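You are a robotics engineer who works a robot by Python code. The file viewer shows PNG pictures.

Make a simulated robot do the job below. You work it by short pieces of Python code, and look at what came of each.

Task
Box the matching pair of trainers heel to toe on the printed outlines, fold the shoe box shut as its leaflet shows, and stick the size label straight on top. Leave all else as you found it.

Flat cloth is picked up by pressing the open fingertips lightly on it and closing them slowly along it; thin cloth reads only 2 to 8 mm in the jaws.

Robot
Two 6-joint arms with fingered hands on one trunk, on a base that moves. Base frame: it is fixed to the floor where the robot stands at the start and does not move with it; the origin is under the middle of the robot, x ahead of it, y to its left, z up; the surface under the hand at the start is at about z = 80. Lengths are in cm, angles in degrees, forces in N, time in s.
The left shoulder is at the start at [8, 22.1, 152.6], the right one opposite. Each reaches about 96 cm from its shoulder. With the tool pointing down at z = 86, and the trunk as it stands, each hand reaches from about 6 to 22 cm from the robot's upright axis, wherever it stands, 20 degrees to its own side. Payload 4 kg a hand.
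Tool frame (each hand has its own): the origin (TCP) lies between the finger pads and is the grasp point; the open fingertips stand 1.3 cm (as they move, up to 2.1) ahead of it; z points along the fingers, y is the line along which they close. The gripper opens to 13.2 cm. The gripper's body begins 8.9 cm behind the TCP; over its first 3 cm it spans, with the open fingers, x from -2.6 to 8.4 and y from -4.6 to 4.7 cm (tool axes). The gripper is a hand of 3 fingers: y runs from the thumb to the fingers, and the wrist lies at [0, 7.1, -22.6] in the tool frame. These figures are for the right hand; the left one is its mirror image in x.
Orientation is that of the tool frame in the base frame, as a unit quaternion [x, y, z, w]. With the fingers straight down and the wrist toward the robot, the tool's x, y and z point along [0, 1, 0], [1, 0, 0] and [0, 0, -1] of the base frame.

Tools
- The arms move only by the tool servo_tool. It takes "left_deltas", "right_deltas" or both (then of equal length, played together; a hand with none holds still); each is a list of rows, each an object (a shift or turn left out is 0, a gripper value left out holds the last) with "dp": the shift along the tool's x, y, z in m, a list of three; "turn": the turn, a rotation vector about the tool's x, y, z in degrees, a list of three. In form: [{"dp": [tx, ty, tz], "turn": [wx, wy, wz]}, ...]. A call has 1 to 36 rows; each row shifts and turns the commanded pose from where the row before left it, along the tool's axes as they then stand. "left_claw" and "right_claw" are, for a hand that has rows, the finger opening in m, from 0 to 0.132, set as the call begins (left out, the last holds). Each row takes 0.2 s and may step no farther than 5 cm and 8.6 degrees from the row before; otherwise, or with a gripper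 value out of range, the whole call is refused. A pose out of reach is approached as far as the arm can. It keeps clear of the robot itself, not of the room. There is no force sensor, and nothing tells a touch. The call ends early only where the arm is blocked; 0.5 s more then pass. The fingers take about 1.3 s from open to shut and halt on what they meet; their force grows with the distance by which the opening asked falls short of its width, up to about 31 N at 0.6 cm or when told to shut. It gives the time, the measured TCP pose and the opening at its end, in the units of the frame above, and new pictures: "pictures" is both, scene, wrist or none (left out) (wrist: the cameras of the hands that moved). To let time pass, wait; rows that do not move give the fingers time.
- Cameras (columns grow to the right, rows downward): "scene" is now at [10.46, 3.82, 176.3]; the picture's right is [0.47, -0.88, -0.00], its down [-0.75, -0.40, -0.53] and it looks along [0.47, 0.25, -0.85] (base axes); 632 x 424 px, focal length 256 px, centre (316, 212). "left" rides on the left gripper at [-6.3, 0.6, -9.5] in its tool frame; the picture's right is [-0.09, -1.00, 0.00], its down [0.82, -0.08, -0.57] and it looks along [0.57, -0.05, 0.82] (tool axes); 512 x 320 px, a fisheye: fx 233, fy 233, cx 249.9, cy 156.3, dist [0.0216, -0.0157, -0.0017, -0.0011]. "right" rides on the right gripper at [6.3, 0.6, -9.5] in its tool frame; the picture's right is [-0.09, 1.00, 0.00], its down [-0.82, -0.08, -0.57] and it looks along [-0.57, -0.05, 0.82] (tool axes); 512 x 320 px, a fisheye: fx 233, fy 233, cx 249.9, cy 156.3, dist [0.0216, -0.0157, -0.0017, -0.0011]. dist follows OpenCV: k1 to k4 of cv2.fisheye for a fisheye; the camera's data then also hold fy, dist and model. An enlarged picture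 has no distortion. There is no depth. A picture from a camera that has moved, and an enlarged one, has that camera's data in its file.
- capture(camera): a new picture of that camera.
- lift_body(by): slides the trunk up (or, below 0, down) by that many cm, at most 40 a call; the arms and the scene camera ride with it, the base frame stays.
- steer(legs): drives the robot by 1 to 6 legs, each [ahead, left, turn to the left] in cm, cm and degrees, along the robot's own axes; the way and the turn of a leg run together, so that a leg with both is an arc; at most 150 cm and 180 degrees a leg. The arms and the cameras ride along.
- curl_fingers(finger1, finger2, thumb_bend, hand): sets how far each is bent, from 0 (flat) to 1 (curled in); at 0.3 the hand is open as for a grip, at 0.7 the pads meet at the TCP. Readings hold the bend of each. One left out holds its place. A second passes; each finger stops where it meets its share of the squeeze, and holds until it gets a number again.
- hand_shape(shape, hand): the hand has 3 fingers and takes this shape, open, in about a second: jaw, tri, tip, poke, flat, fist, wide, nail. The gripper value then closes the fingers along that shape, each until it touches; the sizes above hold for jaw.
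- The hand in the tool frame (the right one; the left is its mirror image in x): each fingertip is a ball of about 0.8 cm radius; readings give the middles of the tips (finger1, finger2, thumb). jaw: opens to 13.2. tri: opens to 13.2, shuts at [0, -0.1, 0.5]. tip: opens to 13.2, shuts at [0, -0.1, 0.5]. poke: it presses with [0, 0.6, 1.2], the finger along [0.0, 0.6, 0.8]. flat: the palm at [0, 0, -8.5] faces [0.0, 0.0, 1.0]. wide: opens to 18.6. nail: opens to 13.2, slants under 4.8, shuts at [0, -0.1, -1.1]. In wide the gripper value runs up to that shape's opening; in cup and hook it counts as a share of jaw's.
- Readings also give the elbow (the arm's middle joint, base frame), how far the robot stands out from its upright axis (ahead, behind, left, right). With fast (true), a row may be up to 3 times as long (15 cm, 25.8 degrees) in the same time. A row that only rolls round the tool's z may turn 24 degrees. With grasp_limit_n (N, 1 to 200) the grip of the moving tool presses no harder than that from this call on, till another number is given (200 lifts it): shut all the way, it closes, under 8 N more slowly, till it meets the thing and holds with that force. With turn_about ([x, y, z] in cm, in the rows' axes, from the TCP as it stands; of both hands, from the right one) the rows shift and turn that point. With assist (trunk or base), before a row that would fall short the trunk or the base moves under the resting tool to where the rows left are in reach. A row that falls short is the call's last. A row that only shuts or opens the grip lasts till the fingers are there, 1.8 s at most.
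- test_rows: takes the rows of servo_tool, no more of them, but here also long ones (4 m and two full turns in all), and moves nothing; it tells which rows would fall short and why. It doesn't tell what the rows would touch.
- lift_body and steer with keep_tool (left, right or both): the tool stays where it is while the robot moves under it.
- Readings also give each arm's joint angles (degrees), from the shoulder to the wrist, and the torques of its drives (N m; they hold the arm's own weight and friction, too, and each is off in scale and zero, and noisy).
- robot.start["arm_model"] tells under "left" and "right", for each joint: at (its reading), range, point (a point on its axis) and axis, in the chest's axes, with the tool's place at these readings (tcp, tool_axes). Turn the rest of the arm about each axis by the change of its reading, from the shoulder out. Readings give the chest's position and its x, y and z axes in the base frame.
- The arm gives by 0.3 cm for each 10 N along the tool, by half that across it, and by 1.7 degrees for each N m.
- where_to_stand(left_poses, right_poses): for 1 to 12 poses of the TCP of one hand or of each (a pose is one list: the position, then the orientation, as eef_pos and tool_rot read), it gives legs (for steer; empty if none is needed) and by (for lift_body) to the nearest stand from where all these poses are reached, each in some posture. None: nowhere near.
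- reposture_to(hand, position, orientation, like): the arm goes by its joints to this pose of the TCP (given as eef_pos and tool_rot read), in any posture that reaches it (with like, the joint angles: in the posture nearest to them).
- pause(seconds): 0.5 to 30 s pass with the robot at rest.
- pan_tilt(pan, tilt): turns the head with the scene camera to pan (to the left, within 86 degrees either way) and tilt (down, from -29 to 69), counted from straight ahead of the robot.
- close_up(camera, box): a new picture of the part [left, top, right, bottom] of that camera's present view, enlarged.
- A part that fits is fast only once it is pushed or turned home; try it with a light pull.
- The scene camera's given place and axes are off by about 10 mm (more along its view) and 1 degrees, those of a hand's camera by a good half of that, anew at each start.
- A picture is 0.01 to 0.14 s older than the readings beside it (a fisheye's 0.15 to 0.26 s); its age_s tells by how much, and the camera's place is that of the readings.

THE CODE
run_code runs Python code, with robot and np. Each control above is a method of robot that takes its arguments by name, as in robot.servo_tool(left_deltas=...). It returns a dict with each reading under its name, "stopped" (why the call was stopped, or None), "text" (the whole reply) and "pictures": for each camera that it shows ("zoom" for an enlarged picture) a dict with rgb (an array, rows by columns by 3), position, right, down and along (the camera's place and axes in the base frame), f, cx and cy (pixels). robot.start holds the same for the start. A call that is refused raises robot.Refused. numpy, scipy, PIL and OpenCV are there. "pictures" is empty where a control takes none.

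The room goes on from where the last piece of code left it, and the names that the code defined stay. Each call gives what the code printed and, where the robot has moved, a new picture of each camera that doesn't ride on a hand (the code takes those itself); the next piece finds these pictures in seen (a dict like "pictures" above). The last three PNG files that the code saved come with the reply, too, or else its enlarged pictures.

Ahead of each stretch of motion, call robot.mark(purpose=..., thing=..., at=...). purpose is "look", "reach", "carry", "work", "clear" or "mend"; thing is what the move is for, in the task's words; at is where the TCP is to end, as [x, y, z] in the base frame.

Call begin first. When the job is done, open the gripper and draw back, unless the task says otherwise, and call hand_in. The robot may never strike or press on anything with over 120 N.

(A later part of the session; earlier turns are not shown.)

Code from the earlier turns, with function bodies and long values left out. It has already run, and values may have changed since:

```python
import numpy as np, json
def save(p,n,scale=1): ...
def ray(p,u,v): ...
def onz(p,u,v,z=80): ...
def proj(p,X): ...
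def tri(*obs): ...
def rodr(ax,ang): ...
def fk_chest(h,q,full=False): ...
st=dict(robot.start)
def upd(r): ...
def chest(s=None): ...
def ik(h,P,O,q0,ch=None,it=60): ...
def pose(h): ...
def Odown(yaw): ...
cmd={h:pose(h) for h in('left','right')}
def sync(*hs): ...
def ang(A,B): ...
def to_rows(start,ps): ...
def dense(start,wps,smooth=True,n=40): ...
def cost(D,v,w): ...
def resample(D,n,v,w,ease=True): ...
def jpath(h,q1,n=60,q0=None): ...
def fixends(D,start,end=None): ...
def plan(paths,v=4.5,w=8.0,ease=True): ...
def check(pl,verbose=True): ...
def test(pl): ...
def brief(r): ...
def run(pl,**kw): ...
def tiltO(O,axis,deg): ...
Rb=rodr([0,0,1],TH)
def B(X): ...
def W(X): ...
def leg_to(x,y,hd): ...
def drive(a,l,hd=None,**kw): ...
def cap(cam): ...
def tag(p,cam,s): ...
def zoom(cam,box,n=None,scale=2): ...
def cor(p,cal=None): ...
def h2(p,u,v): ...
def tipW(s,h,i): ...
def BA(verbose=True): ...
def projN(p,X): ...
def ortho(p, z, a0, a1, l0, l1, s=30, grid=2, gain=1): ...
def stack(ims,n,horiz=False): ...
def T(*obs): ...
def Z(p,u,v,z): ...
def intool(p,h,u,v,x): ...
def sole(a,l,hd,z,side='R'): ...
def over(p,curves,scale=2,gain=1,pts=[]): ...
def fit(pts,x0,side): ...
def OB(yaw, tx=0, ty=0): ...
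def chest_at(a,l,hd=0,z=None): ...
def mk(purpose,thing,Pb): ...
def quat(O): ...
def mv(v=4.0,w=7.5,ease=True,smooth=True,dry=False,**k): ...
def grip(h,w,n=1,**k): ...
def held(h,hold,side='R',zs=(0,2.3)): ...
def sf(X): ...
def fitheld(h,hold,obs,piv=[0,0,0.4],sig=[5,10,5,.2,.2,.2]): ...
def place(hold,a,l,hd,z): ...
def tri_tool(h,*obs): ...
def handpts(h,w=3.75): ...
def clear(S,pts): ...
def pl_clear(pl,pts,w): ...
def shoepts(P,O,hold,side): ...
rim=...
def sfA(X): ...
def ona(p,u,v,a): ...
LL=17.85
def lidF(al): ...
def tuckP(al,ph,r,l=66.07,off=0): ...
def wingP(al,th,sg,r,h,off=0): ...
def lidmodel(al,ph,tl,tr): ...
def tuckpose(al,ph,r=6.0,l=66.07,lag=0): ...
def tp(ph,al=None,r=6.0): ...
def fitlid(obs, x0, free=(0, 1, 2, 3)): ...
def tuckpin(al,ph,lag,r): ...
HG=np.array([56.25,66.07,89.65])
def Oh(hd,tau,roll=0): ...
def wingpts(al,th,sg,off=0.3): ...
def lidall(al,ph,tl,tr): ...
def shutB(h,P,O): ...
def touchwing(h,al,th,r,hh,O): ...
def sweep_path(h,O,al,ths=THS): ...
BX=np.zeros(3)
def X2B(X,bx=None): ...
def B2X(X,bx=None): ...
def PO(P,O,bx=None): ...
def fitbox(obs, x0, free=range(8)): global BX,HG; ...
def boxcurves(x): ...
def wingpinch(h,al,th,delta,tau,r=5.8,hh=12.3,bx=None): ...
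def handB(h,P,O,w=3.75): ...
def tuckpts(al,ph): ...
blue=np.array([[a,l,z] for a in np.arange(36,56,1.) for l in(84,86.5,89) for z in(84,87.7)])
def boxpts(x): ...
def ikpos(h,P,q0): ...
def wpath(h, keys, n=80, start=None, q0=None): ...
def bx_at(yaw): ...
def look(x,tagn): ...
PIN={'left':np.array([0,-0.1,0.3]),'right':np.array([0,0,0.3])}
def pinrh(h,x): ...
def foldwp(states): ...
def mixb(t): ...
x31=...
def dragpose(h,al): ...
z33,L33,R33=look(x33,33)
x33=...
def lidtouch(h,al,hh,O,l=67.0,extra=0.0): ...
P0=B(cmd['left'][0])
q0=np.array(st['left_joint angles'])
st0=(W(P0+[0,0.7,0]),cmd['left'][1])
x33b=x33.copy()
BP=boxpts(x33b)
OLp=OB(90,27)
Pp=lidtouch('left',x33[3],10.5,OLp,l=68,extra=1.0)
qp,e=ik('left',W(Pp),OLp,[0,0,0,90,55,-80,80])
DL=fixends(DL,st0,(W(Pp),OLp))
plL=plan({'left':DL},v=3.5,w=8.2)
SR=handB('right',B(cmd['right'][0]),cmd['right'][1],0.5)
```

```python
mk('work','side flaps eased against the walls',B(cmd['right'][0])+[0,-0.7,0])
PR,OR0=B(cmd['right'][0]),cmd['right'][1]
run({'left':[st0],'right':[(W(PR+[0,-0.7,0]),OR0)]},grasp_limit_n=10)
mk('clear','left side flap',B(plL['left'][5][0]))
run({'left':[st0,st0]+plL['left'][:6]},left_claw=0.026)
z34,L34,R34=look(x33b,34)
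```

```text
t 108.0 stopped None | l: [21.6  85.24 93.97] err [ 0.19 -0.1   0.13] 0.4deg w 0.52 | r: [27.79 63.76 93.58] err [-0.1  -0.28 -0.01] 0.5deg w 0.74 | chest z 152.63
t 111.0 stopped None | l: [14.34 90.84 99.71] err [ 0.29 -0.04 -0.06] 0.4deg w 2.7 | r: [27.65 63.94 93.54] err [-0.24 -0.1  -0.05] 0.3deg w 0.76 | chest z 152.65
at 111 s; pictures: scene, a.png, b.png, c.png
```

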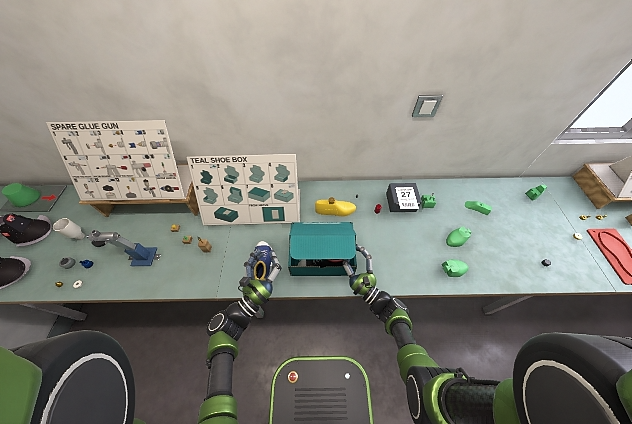

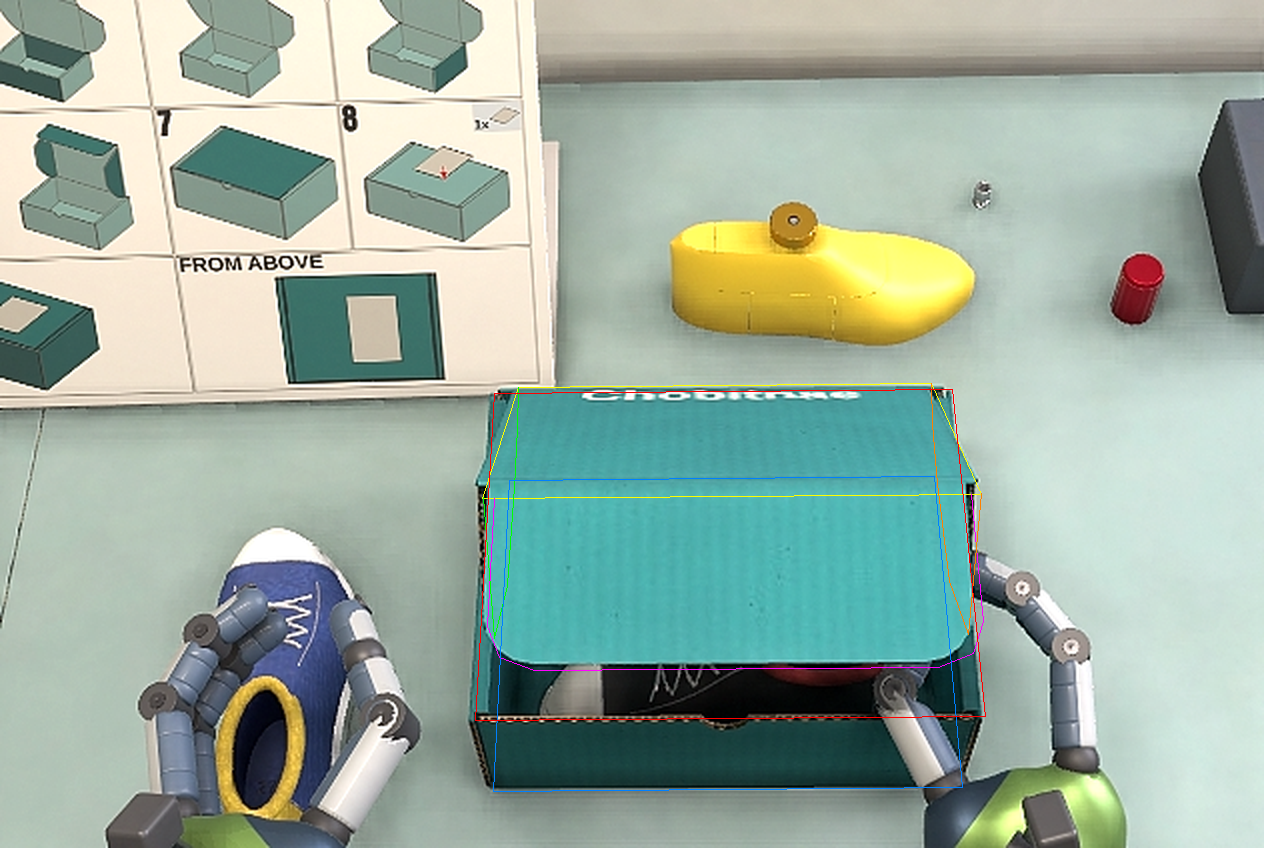

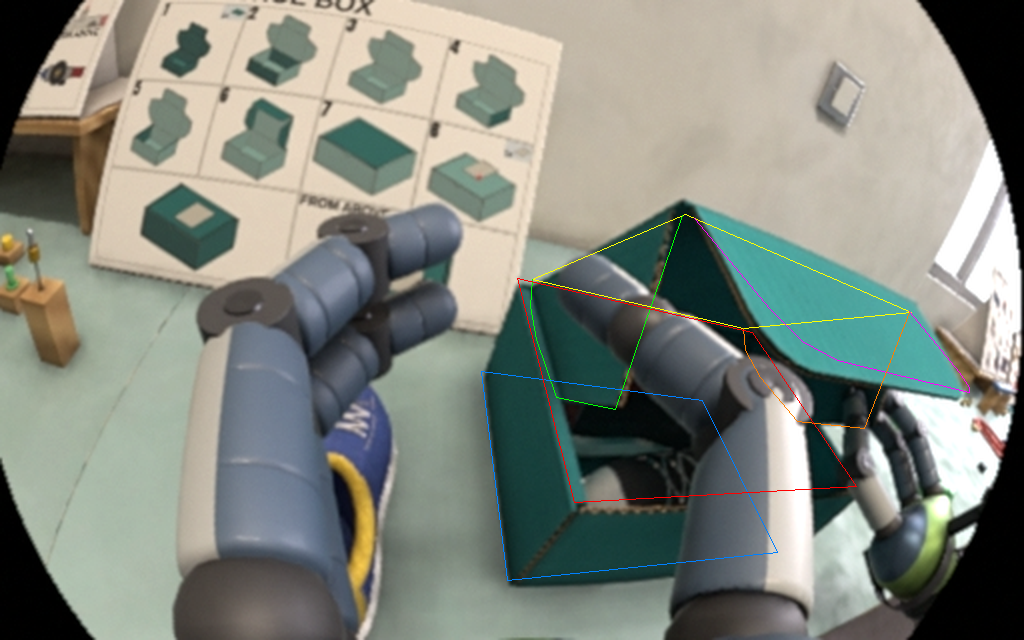

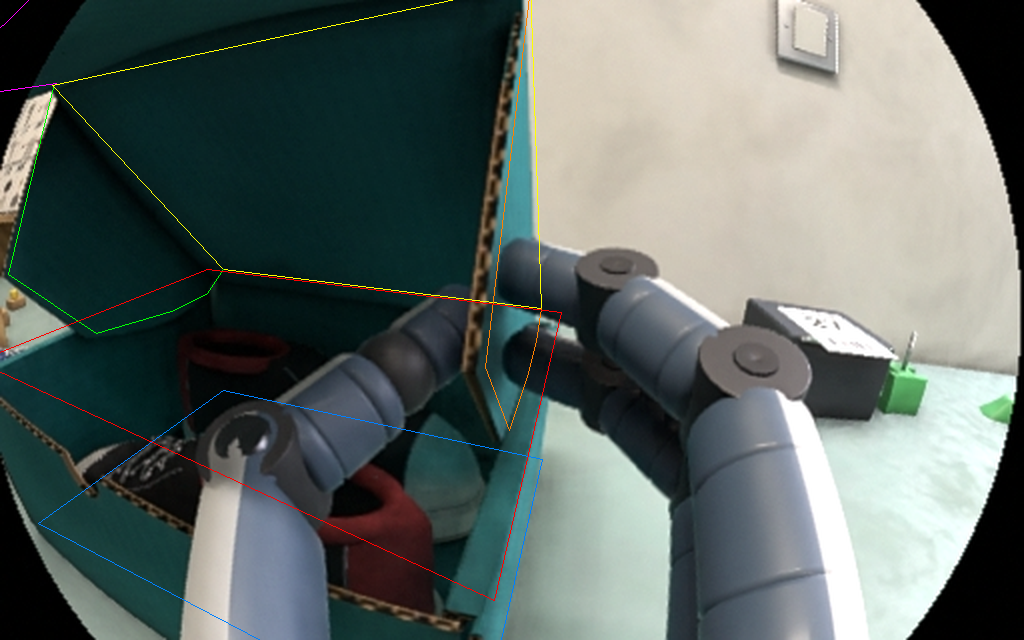

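```python
print('crease outer L',*[B2X(T(h2(z34,477,483),h2(L34,682,199))[0])],'crease outer R',B2X(T(h2(z34,977,479),h2(L34,915,301))[0]),'tipL',B2X(T(h2(z34,497,657),h2(L34,810,369))[0]),'tipR',B2X(T(h2(z34,962,652),h2(L34,965,397))[0]))
x34=fitbox([('FRt',h2(z34,984,713)),('FLt',h2(z34,470,715)),('BLt',h2(z34,490,395)),('BRt',h2(z34,952,390)),('FLb',h2(z34,488,787)),('FLb',h2(L34,510,584)),('FLt',h2(L34,571,510)),('BLt',h2(L34,521,283)),('nL',h2(z34,479,492)),('nR',h2(z34,976,488)),('nL',h2(L34,680,207)),('wLt',h2(L34,619,408)),('wRt',h2(R34,468,373)),('wRb',h2(R34,494,441)),('wLt',h2(R34,5,280)),('tL',h2(z34,497,657)),('tR',h2(z34,962,652)),('tL',h2(L34,810,371))],x33b)
Pp=lidtouch('left',x34[3],10.5,OLp,l=68,extra=0.3); print(Pp)
rest=plL['left'][6:]; dP=W(Pp)-rest[-1][0]
rest=[(p+dP*t,o) for (p,o),t in zip(rest,np.linspace(0,1,len(rest)))]
mk('reach','top of the lid',Pp)
run({'left':rest},left_claw=0.0,grasp_limit_n=25)
z35,L35,R35=look(x34,35); print(st['left_fingertips'])
```

```text
crease outer L [ 43.67  77.26 102.15] crease outer R [ 43.41  55.35 102.5 ] tipL [ 35.46  75.95 101.1 ] tipR [ 35.79  56.47 100.87]
da,dl,yaw [ 3.41 -2.55 -0.36] lid,tuck,wl,wr [42.5 49.  91.7 91.5] hinge 56.32 res [0.1  0.31 0.12 0.09 0.29 0.28 0.35 0.44 0.33 0.26 0.29 0.12 0.22 0.43 0.32 0.23 0.36 0.77]
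[53.7  65.43 98.59]
t 112.0 stopped None | l: [ 15.44  90.8  101.58] err [-15.81  12.13   2.99] 83.3deg w 0.9 | r: [27.64 63.94 93.54] err [-0.25 -0.1  -0.05] 0.3deg w 0.76 | chest z 152.65
[[-1.21, 1.1, 0.6], [1.26, 1.36, 0.45], [0.0, -1.29, 0.39]]
at 112 s; pictures: scene, a.png, b.png, c.png
```

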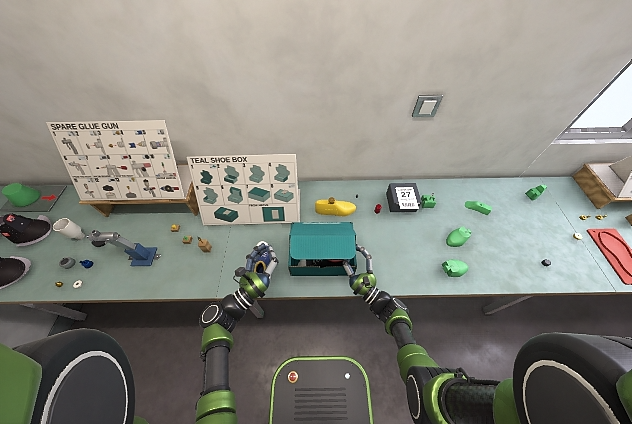

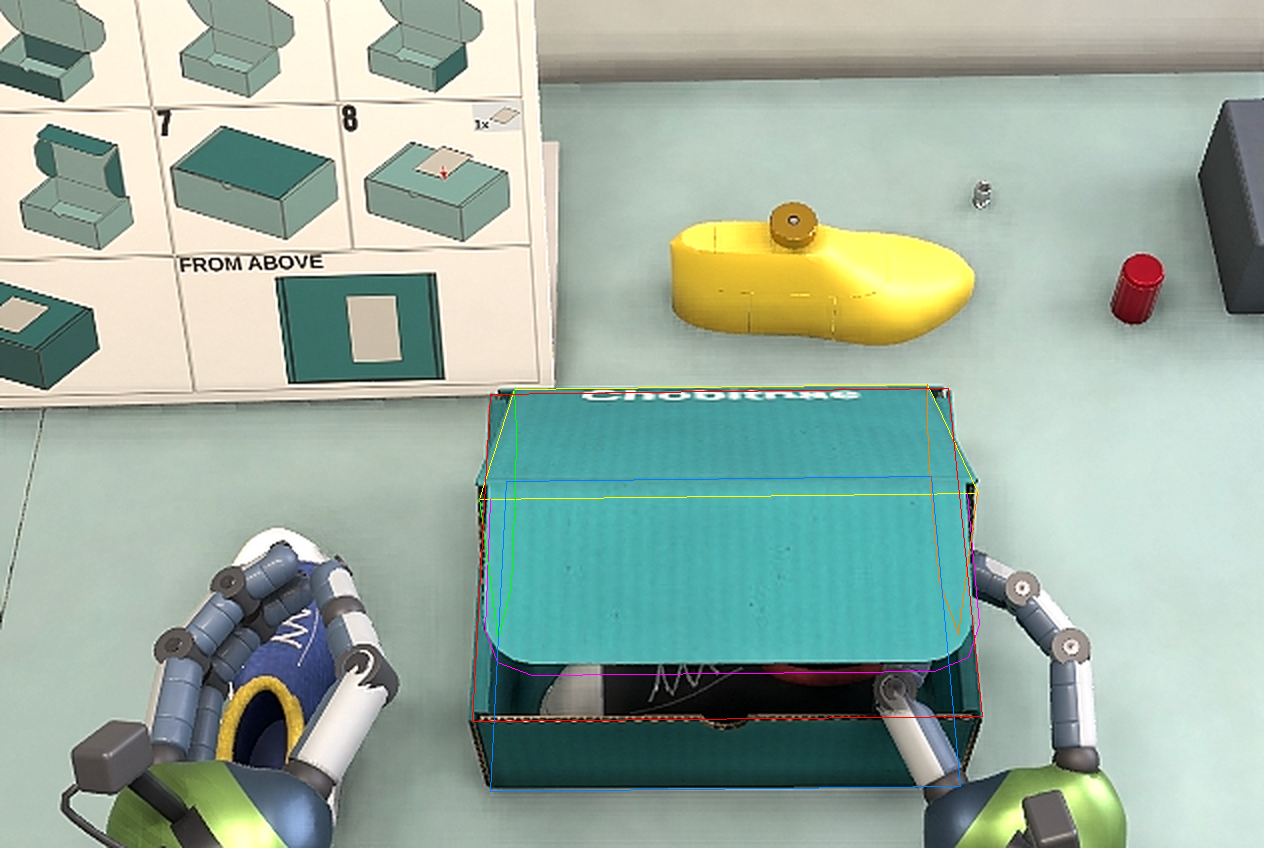

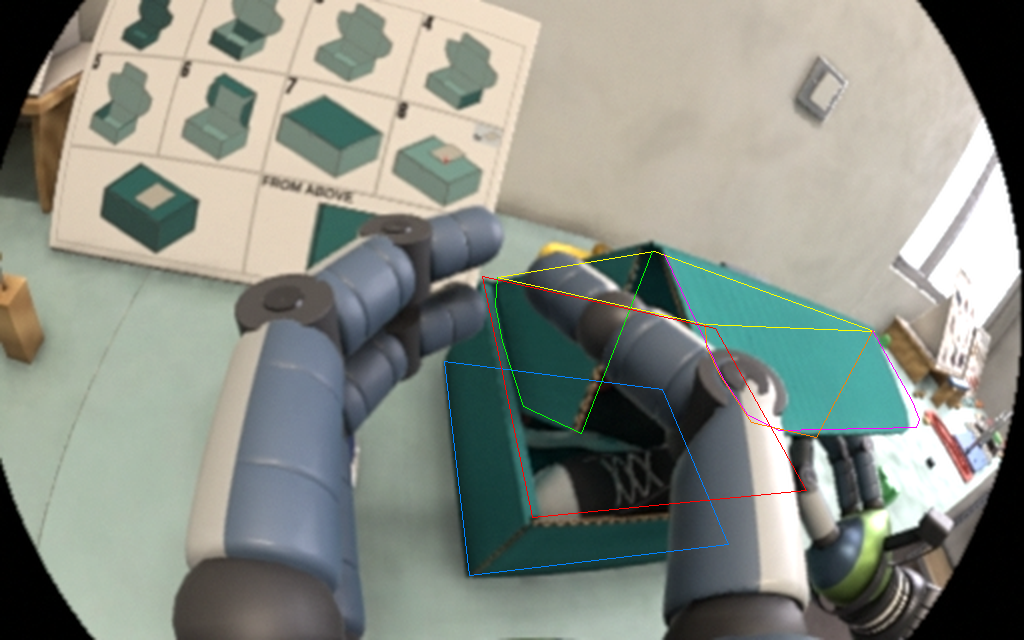

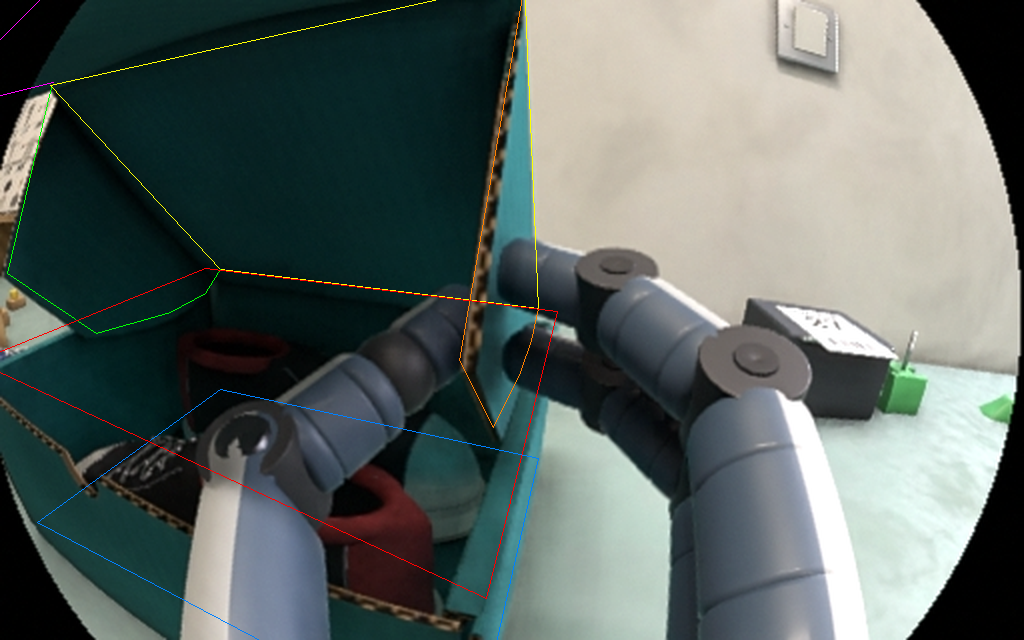

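```python
print(st['text'])
sync('left')
```

```text
clock: 112.0
left_eef_pos: [15.44, 90.8, 101.58]
left_tool_rot: [-0.143, 0.716, -0.058, 0.681]
left_gripper_width: 0.9
left_shape: jaw
left_bend: [0.68, 0.67, 0.67]
left_fingertips: [[-1.21, 1.1, 0.6], [1.26, 1.36, 0.45], [0.0, -1.29, 0.39]]
left_joint angles: [17.0, -23.4, 0.0, 92.9, 105.7, -71.3, -9.7]
left_joint torques: [-0.65, 0.61, 0.6, 3.98, 0.91, -0.47, -0.33]
left_elbow: [-33.03, 77.19, 116.58]
left hand out of reach, approached as far as the arm can: row 2 (row 2: the arm would meet the robot's body; short by 1.9 cm and 8.0 degrees)
right_eef_pos: [27.64, 63.94, 93.54]
right_tool_rot: [0.565, 0.195, 0.79, -0.134]
right_gripper_width: 0.76
right_shape: jaw
right_bend: [0.71, 0.71, 0.68]
right_fingertips: [[1.28, 0.76, 0.25], [-1.25, 0.82, 0.21], [0.0, -0.97, 0.28]]
right_joint angles: [4.3, -4.4, 0.0, 50.0, 120.7, -71.0, -69.8]
right_joint torques: [-1.73, 6.8, -0.28, 6.54, 0.4, -0.3, -0.13]
right_elbow: [-9.55, 42.06, 114.93]
left joints allow a turn about the tool's z of: [0.0, -60.0]
trunk travel left (down, up): [-77.9, 6.1]
robot x, y, heading: [-24.52, 60.41, 17.3]
stands out: [52.8, 29.0, 34.2, 30.2]
chest position: [-24.53, 60.67, 152.65]
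chest axes: [[0.9525, 0.3045, -0.0006], [-0.3045, 0.9525, 0.0001], [0.0006, 0.0001, 1.0]]
head pan, tilt: [0.1, 55.9]
at 112 s; pictures: none, as the robot has not moved
```

```python
def run(pl,force=False,**kw):
    n=len(next(iter(pl.values())))
    for i in range(0,n,36):
        a={h+'_deltas':to_rows(cmd[h],ps[i:i+36]) for h,ps in pl.items()}
        if not force:
            t=robot.test_rows(**a)['text']; assert 'every row is in reach' in t, t
        r=upd(robot.servo_tool(**a,**kw))
        for h,ps in pl.items(): cmd[h]=ps[i:i+36][-1]
        brief(r)
        if r['stopped'] or 'out of reach' in r['text']:
            print(r['text']); sync(*pl.keys()); break
    return r
q0=np.array(st['left_joint angles']); P0=B(cmd['left'][0]); qp,e=ik('left',W(Pp),OLp,qp)
DL=wpath('left',[(0.3,[48.5,80.5,104],q0[4:]+(qp[4:]-q0[4:])*0.2),(0.62,[53,73,105.5],None),(0.87,Pp+[0.7,1.5,3],qp[4:]+[2,0,-8]),(1,Pp,qp[4:])]); DL=fixends(DL,cmd['left'],(W(Pp),OLp))
pl=plan({'left':DL},v=3.2,w=8.2); check(pl); test(pl)
BP=boxpts(x34); print([clear(handB('left',B(P),O,0),BP)[0] for P,O in pl['left']])
```

```text
left rows 13 ik err 0.0 margin 30.3 max dq 11.5 q end [ -6.  21.   0.  69.  67. -85.  92.]
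every row is in reach
left fingertips at the last pose, as now bent (base frame): [[32.3, 79.4, 97.7], [29.9, 78.9, 97.6], [31.6, 77.5, 98.6]]
[4.28, 4.93, 4.71, 4.72, 4.41, 4.65, 4.95, 4.98, 4.54, 3.81, 2.71, 1.21, 0.34]
at 112 s; pictures: scene
```

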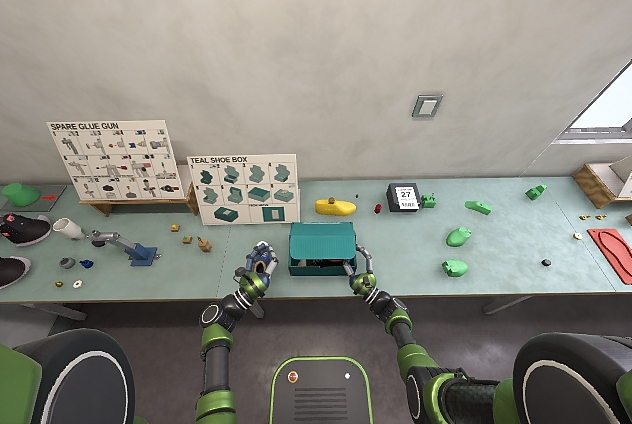

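```python
mk('reach','top of the lid',Pp)
run(pl,left_claw=0.0)
z36,L36,R36=look(x34,36); print(st['left_fingertips'])
def tucktouch(h,al,ph,r,O,l=66.5,extra=0.0):
    e,n=lidF(al); p=np.radians(ph); d=np.cos(p)*e+np.sin(p)*n; m=np.sin(p)*e-np.cos(p)*n
    S=shutB(h,[0,0,0],rodr([0,0,1],-BX[2])@O)[[0,9,18]]; i=np.argmax(-S[:,:3]@m+S[:,3])
    X=HG+LL*e+r*d+m*(0.3+0.8+extra)-S[i,:3]; X[1]=l; return X2B(X)
for hd,tau in((0,25),(12,30),(0,35)):
    Ot=Oh(hd,tau); q=np.array([-20,-5,0,90,-20,-70,-10.])
    for al,ph in((42.5,45),(38,75),(32,100),(27,109),(21,109)):
        P=tucktouch('right',al,ph,5.2,Ot); q,e=ik('right',W(P),Ot,q); print(hd,tau,al,ph,P,q.round(),round(e,1),clear(shutB('right',P,Ot),X2B(rim))[0])
```

```text
t 115.3 stopped None | l: [31.41 78.54 98.54] err [ 0.16 -0.13 -0.05] 0.3deg w 0.0 | r: [27.65 63.94 93.52] err [-0.24 -0.1  -0.07] 0.3deg w 0.76 | chest z 152.72
[[-1.15, 0.09, 0.43], [1.17, 0.21, 0.34], [0.04, -0.03, 0.07]]
0 25 42.5 45 [ 41.36  64.01 102.76] [-45. -13.   0. 115. -17. -84.  44.] 0.0 10.99
0 25 38 75 [40.45 64.02 98.32] [-46. -14.   0. 108. -18. -77.  47.] 0.0 7.07
0 25 32 100 [41.23 64.01 94.64] [-45. -13.   0. 101. -18. -71.  48.] 0.0 3.34
0 25 27 109 [41.62 64.01 92.69] [-44. -12.   0.  97. -19. -68.  49.] 0.0 1.42
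0 25 21 109 [41.39 64.01 90.82] [-45. -11.   0.  93. -19. -65.  50.] 0.0 -0.23
12 30 42.5 45 [ 41.38  64.01 102.76] [-38. -14.   0. 118.  -8. -86.  25.] 0.0 11.27
12 30 38 75 [40.21 64.02 98.36] [-39. -16.   0. 112.  -9. -79.  27.] 0.0 7.34
12 30 32 100 [40.99 64.01 94.67] [-38. -14.   0. 105.  -9. -73.  27.] 0.0 3.61
12 30 27 109 [41.37 64.01 92.73] [-38. -14.   0. 101.  -9. -70.  27.] 0.0 1.63
12 30 21 109 [41.15 64.01 90.86] [-38. -13.   0.  98.  -9. -67.  28.] 0.0 0.06
0 35 42.5 45 [ 41.39  64.01 102.75] [-41.  -9.   0. 115. -10. -96.  39.] 0.0 11.53
0 35 38 75 [40.45 64.02 98.39] [-42. -10.   0. 110. -10. -88.  41.] 0.0 7.44
0 35 32 100 [41.22 64.01 94.7 ] [-41. -10.   0. 103. -10. -82.  42.] 0.0 3.68
0 35 27 109 [41.61 64.01 92.76] [-41.  -9.   0.  99. -10. -79.  42.] 0.0 1.7
0 35 21 109 [41.38 64.01 90.89] [-41.  -9.   0.  96. -10. -76.  42.] 0.0 -0.0
at 115 s; pictures: scene, a.png, b.png, c.png
```

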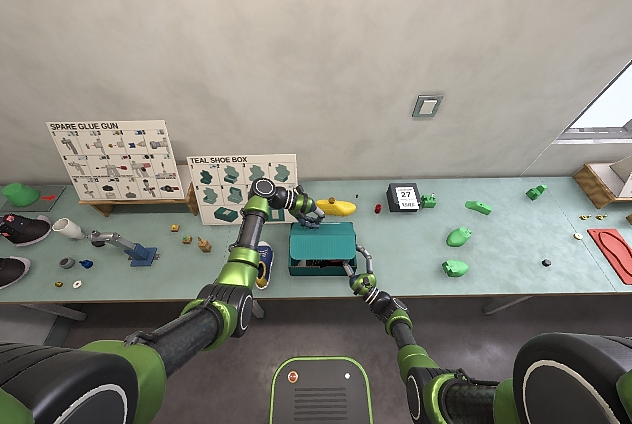

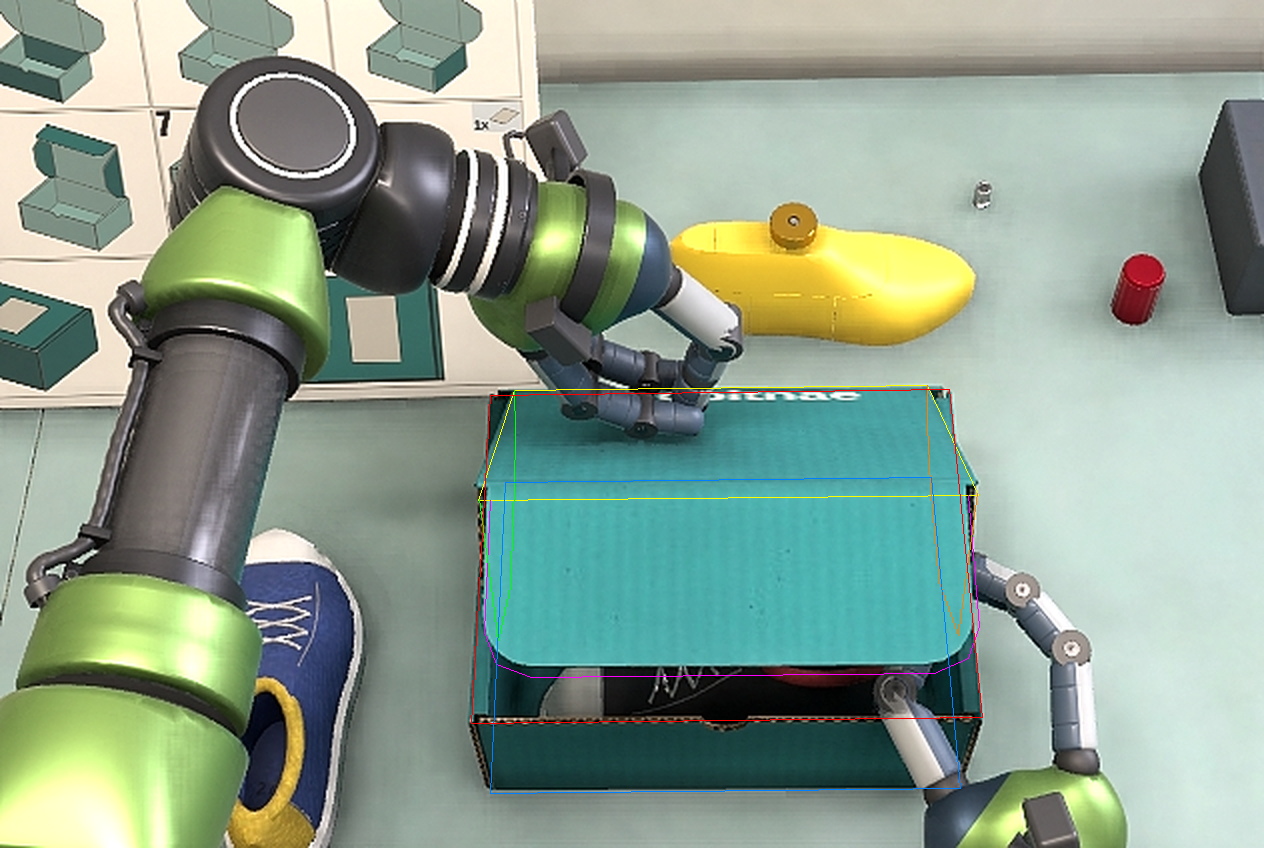

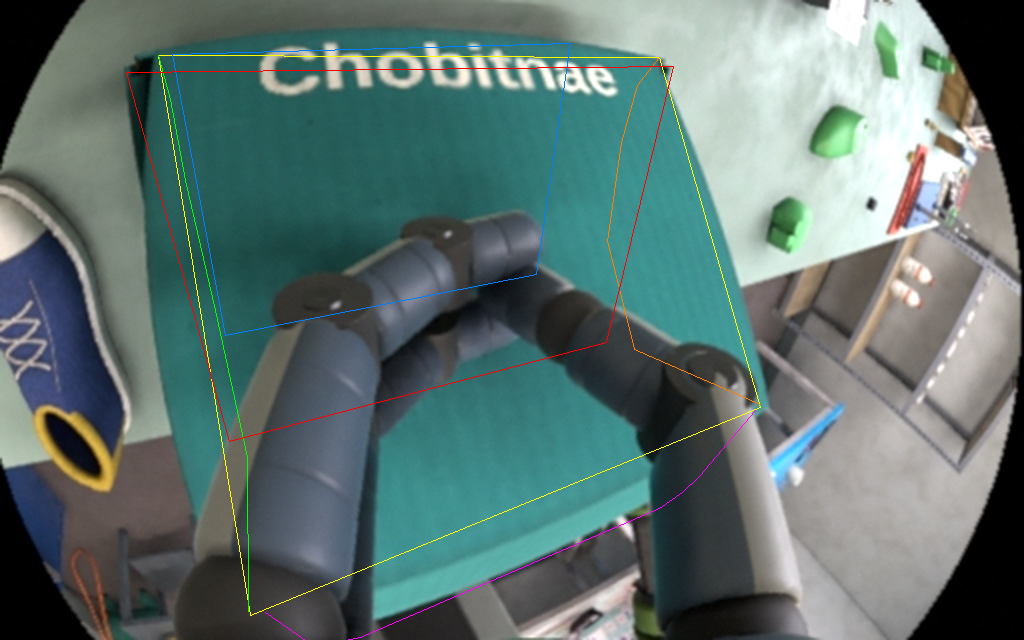

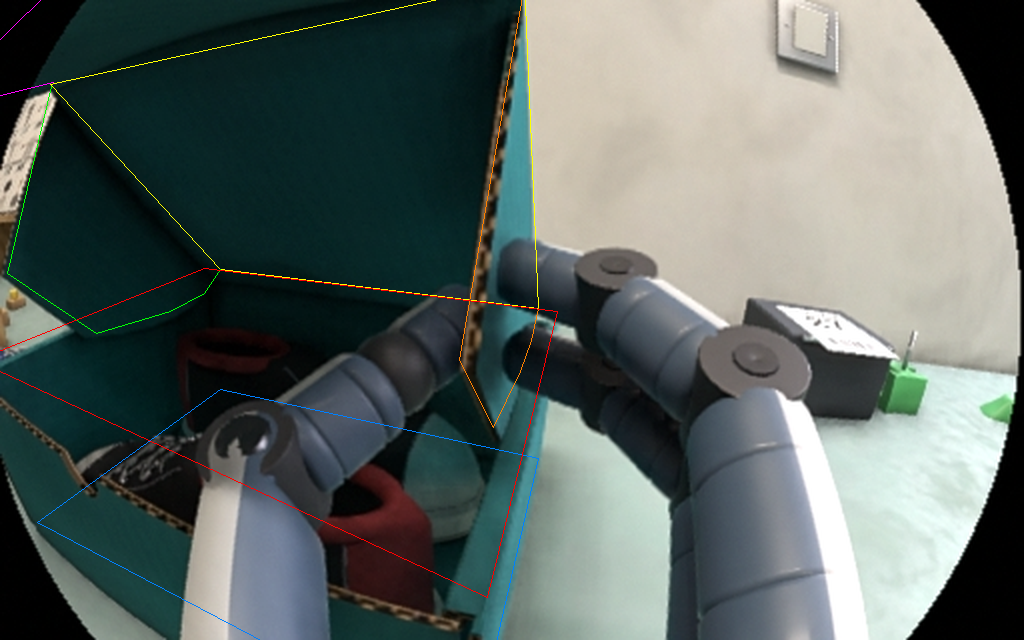

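```python
def tuckface(al,ph): return np.array([tuckP(al,ph,r,l,0.3) for r in np.arange(0,8.01,.2) for l in np.arange(60,72,.2)])
def tucktouch(h,al,ph,r,O,l=66.8,extra=0.0):
    e,n=lidF(al); p=np.radians(ph); d=np.cos(p)*e+np.sin(p)*n; m=np.sin(p)*e-np.cos(p)*n
    Ob=rodr([0,0,1],-BX[2])@O; pts=tuckface(al,ph); X0=HG+LL*e+r*d; X0[1]=l
    for s in np.arange(5,-1,-0.05):
        S=shutB(h,X0+s*m,Ob)[:27]; c,i=clear(S,pts)
        if c<=0: break
    return X2B(X0+(s+extra)*m),i
TK=[(42.5,47,5.6,48),(40.5,62,5.6,45),(37.5,78,5.4,41),(34,93,5.2,37),(30.5,104,5.0,34),(28.5,109,4.9,32)]
wpT=[]
for al,ph,r,tau in TK:
    O=Oh(8,tau); P,i=tucktouch('right',al,ph,r,O); wpT.append((P,O)); q,e=ik('right',W(P),O,[-38,-10,0,110,-10,-90,30]); print(al,ph,P,i,q.round(),round(e,1))
P0=B(cmd['right'][0]); q0=np.array(st['right_joint angles']); Pa,Oa=wpT[0]; Pa=Pa+[0,0,0.9]; qa,e=ik('right',W(Pa),Oa,[-38,-10,0,110,-10,-90,30])
DR=wpath('right',[(0.14,P0+[-5,-1.2,1.5],q0[4:]+[-2,2,3]),(0.3,P0+[-4.5,-7.5,4],q0[4:]+[-16,4,22]),(0.55,[44.5,47,106],None),(0.8,[43,58,108],None),(1,Pa,qa[4:])]); DR=fixends(DR,cmd['right'],(W(Pa),Oa))
plR=plan({'right':DR},v=3.6,w=8.2); check(plR); test(plR)
print([clear(handB('right',B(P),O,2.6 if i<7 else 0),BP)[0] for i,(P,O) in enumerate(plR['right'])])
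SL=handB('left',B(cmd['left'][0]),cmd['left'][1],0); print([clear(handB('right',B(P),O,0),SL[:,:3])[0] for P,O in plR['right']])
```

```text
42.5 47 [ 40.89  64.31 102.67] 19 [ -35.   -4.    0.  115.   -1. -110.   27.] 0.0
40.5 62 [ 40.46  64.32 100.45] 9 [ -36.   -7.    0.  113.   -2. -103.   28.] 0.0
37.5 78 [40.5  64.32 98.15] 9 [-38.  -9.   0. 111.  -4. -94.  29.] 0.0
34 93 [40.93 64.31 95.97] 9 [-38. -11.   0. 107.  -7. -85.  30.] 0.0
30.5 104 [41.4  64.31 94.37] 9 [-39. -11.   0. 104.  -8. -79.  31.] 0.0
28.5 109 [41.62 64.31 93.61] 9 [-39. -12.   0. 102.  -9. -75.  32.] 0.0
right rows 18 ik err 0.01 margin 3.6 max dq 11.6 q end [ -35.   -3.    0.  116.   -1. -111.   27.]
every row is in reach
right fingertips at the last pose, as now bent (base frame): [[19.5, 75.0, 103.7], [20.5, 72.9, 103.9], [18.8, 73.4, 102.6]]
[1.08, 2.13, 3.15, 5.27, 3.37, 2.53, 3.15, 3.47, 3.64, 4.22, 4.72, 5.02, 5.0, 4.45, 3.55, 2.5, 1.43, 0.91]
[14.48, 16.88, 19.1, 20.9, 19.96, 18.56, 17.26, 15.96, 14.37, 12.94, 11.78, 11.01, 10.64, 10.4, 10.3, 9.9, 9.43, 9.33]
at 115 s; pictures: scene
```

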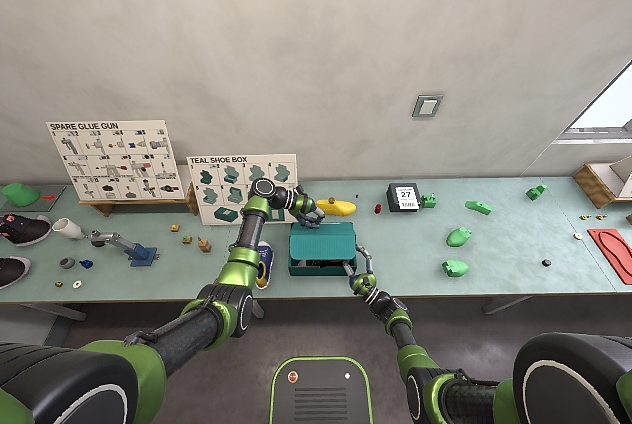

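```python
import inspect
print(x34)
print(len(plR['right']), plR.keys())
print(TK)
for w in wpT: print(np.round(w[0],2))
print(pose('left'), pose('right'))
z,L,R=look(x34,'c1')
```

```text
[ 3.41 -2.55 -0.36 42.54 48.96 91.65 91.55 56.32]
18 dict_keys(['right'])
[(42.5, 47, 5.6, 48), (40.5, 62, 5.6, 45), (37.5, 78, 5.4, 41), (34, 93, 5.2, 37), (30.5, 104, 5.0, 34), (28.5, 109, 4.9, 32)]
[ 40.89  64.31 102.67]
[ 40.46  64.32 100.45]
[40.5  64.32 98.15]
[40.93 64.31 95.97]
[41.4  64.31 94.37]
[41.62 64.31 93.61]
(array([31.41, 78.54, 98.54]), array([[-0.95, -0.27,  0.13],
       [-0.3 ,  0.85, -0.44],
       [ 0.  , -0.46, -0.89]])) (array([27.65, 63.94, 93.52]), array([[-0.33,  0.43,  0.84],
       [ 0.01, -0.89,  0.46],
       [ 0.95,  0.16,  0.29]]))
at 115 s; pictures: a.png, b.png, c.png
```

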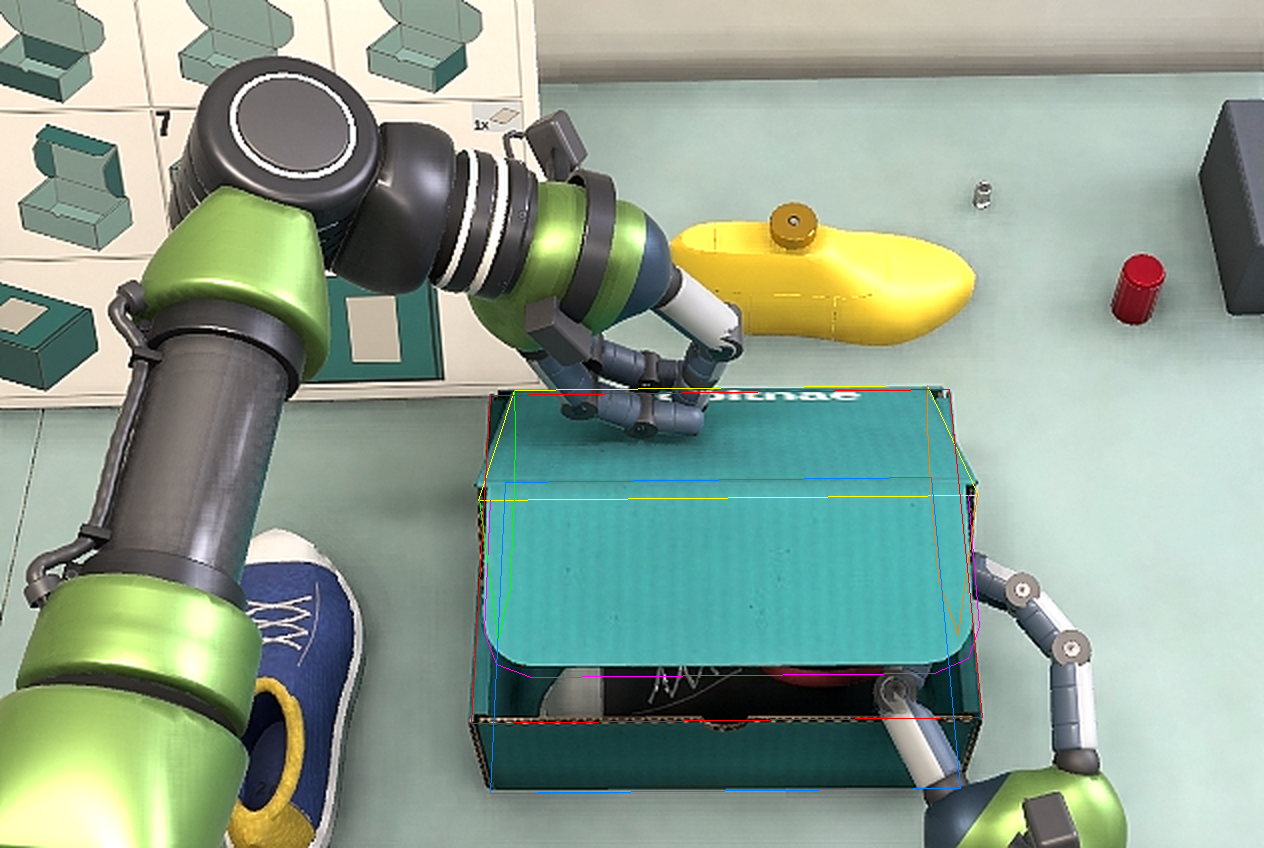

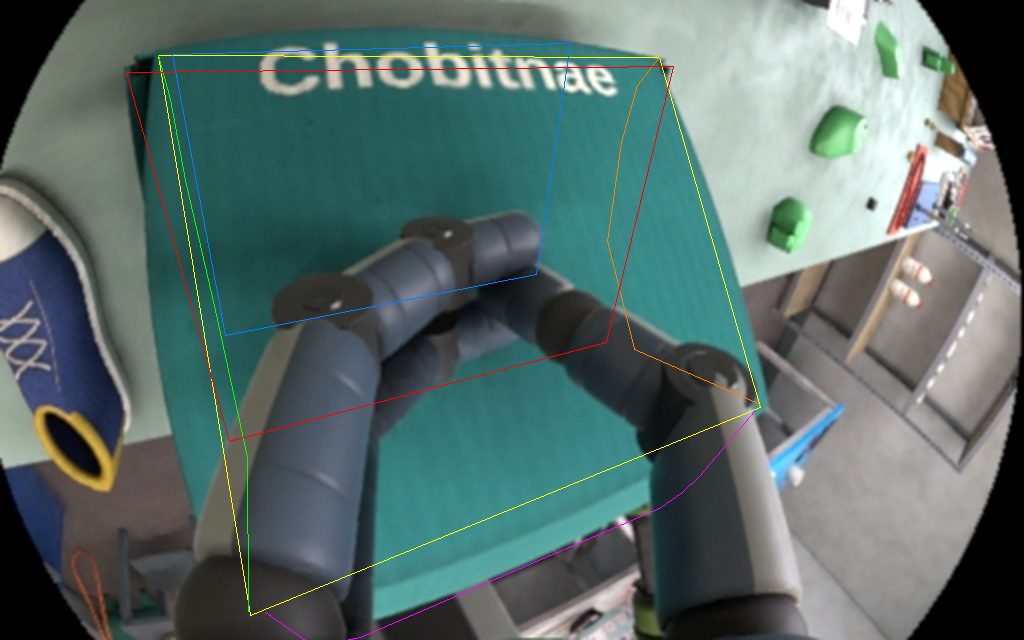

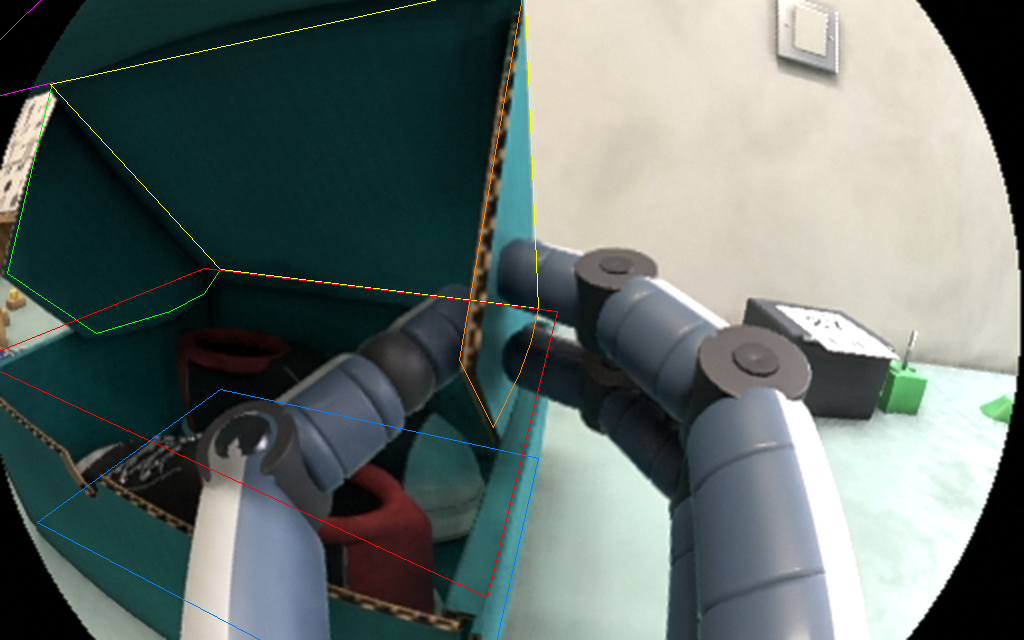

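```python
z1=zoom('right',[215,130,305,250],'z1')
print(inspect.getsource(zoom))
for P,O in plR['right']:
    print(np.round(B(P),2), np.round((Rb.T@O)[:,2],2), np.round((Rb.T@O)[:,1],2))
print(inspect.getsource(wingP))
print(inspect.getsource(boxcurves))
```

```text
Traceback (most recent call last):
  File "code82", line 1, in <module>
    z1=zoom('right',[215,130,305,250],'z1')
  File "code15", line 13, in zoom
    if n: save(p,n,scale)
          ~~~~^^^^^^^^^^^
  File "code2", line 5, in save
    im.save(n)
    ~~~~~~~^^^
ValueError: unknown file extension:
at 115 s; pictures: 233_zoom.png
```

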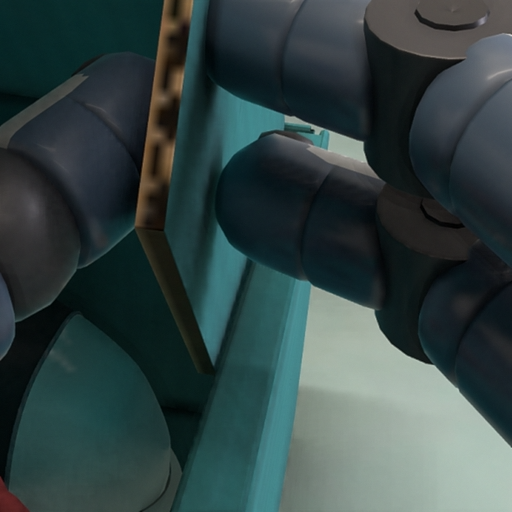

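```python
for P,O in plR['right']:
    print(np.round(B(P),2), np.round((Rb.T@O)[:,2],2), np.round((Rb.T@O)[:,1],2))
```

```text
[44.06 52.59 93.95] [0.94 0.18 0.29] [ 0.13 -0.98  0.16]
[41.15 51.52 94.98] [0.95 0.16 0.28] [ 0.11 -0.98  0.17]
[40.9  48.34 96.02] [0.97 0.1  0.24] [ 0.06 -0.98  0.17]
[41.37 45.26 97.24] [0.98 0.05 0.17] [ 0.02 -0.98  0.17]
[ 42.62  45.1  100.3 ] [0.99 0.11 0.11] [ 0.08 -0.97  0.24]
[ 43.65  45.73 103.46] [0.98 0.18 0.07] [ 0.15 -0.94  0.31]
[ 44.41  46.77 105.76] [0.97 0.25 0.  ] [ 0.23 -0.89  0.4 ]
[ 44.59  48.29 106.59] [ 0.95  0.31 -0.08] [ 0.32 -0.83  0.47]
[ 44.38  50.54 107.16] [ 0.91  0.37 -0.17] [ 0.4  -0.75  0.53]
[ 44.01  52.98 107.57] [ 0.87  0.42 -0.25] [ 0.48 -0.66  0.58]
[ 43.58  55.34 107.85] [ 0.83  0.45 -0.33] [ 0.55 -0.56  0.62]
[ 43.13  57.42 107.99] [ 0.79  0.45 -0.41] [ 0.6  -0.45  0.66]
[ 42.73  59.07 107.86] [ 0.76  0.43 -0.48] [ 0.63 -0.34  0.69]
[ 42.32  60.53 107.26] [ 0.73  0.39 -0.56] [ 0.67 -0.23  0.71]
[ 41.9   61.82 106.34] [ 0.71  0.32 -0.63] [ 0.69 -0.13  0.71]
[ 41.49  62.94 105.26] [ 0.69  0.24 -0.69] [ 0.71 -0.03  0.7 ]
[ 41.08  63.89 104.12] [ 0.67  0.14 -0.73] [0.73 0.06 0.68]
[ 40.89  64.31 103.57] [ 0.66  0.09 -0.74] [0.74 0.1  0.67]
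at 115 s; pictures: none, as the robot has not moved
```

```python
mk('clear','right side flap of the lid',B(plR['right'][5][0]))
r=run({'right':[cmd['right']]*2+plR['right'][:6]},right_claw=0.026)
mk('reach','front tuck flap of the lid',B(plR['right'][-1][0]))
r=run({'right':plR['right'][6:]},right_claw=0.0,grasp_limit_n=25)
z,L,R=look(x34,'c2')
```

```text
t 118.4 stopped None | l: [31.44 78.57 98.54] err [ 0.19 -0.1  -0.05] 0.3deg w 0.0 | r: [ 27.58  56.54 103.42] err [-0.09 -0.3  -0.04] 0.2deg w 2.64 | chest z 152.71
t 121.8 stopped None | l: [31.43 78.67 98.45] err [ 0.18  0.   -0.14] 0.2deg w 0.0 | r: [ 19.52  73.55 103.64] err [ 0.14 -0.15  0.07] 0.3deg w 0.0 | chest z 152.62
at 124 s; pictures: scene, a.png, b.png, c.png
```

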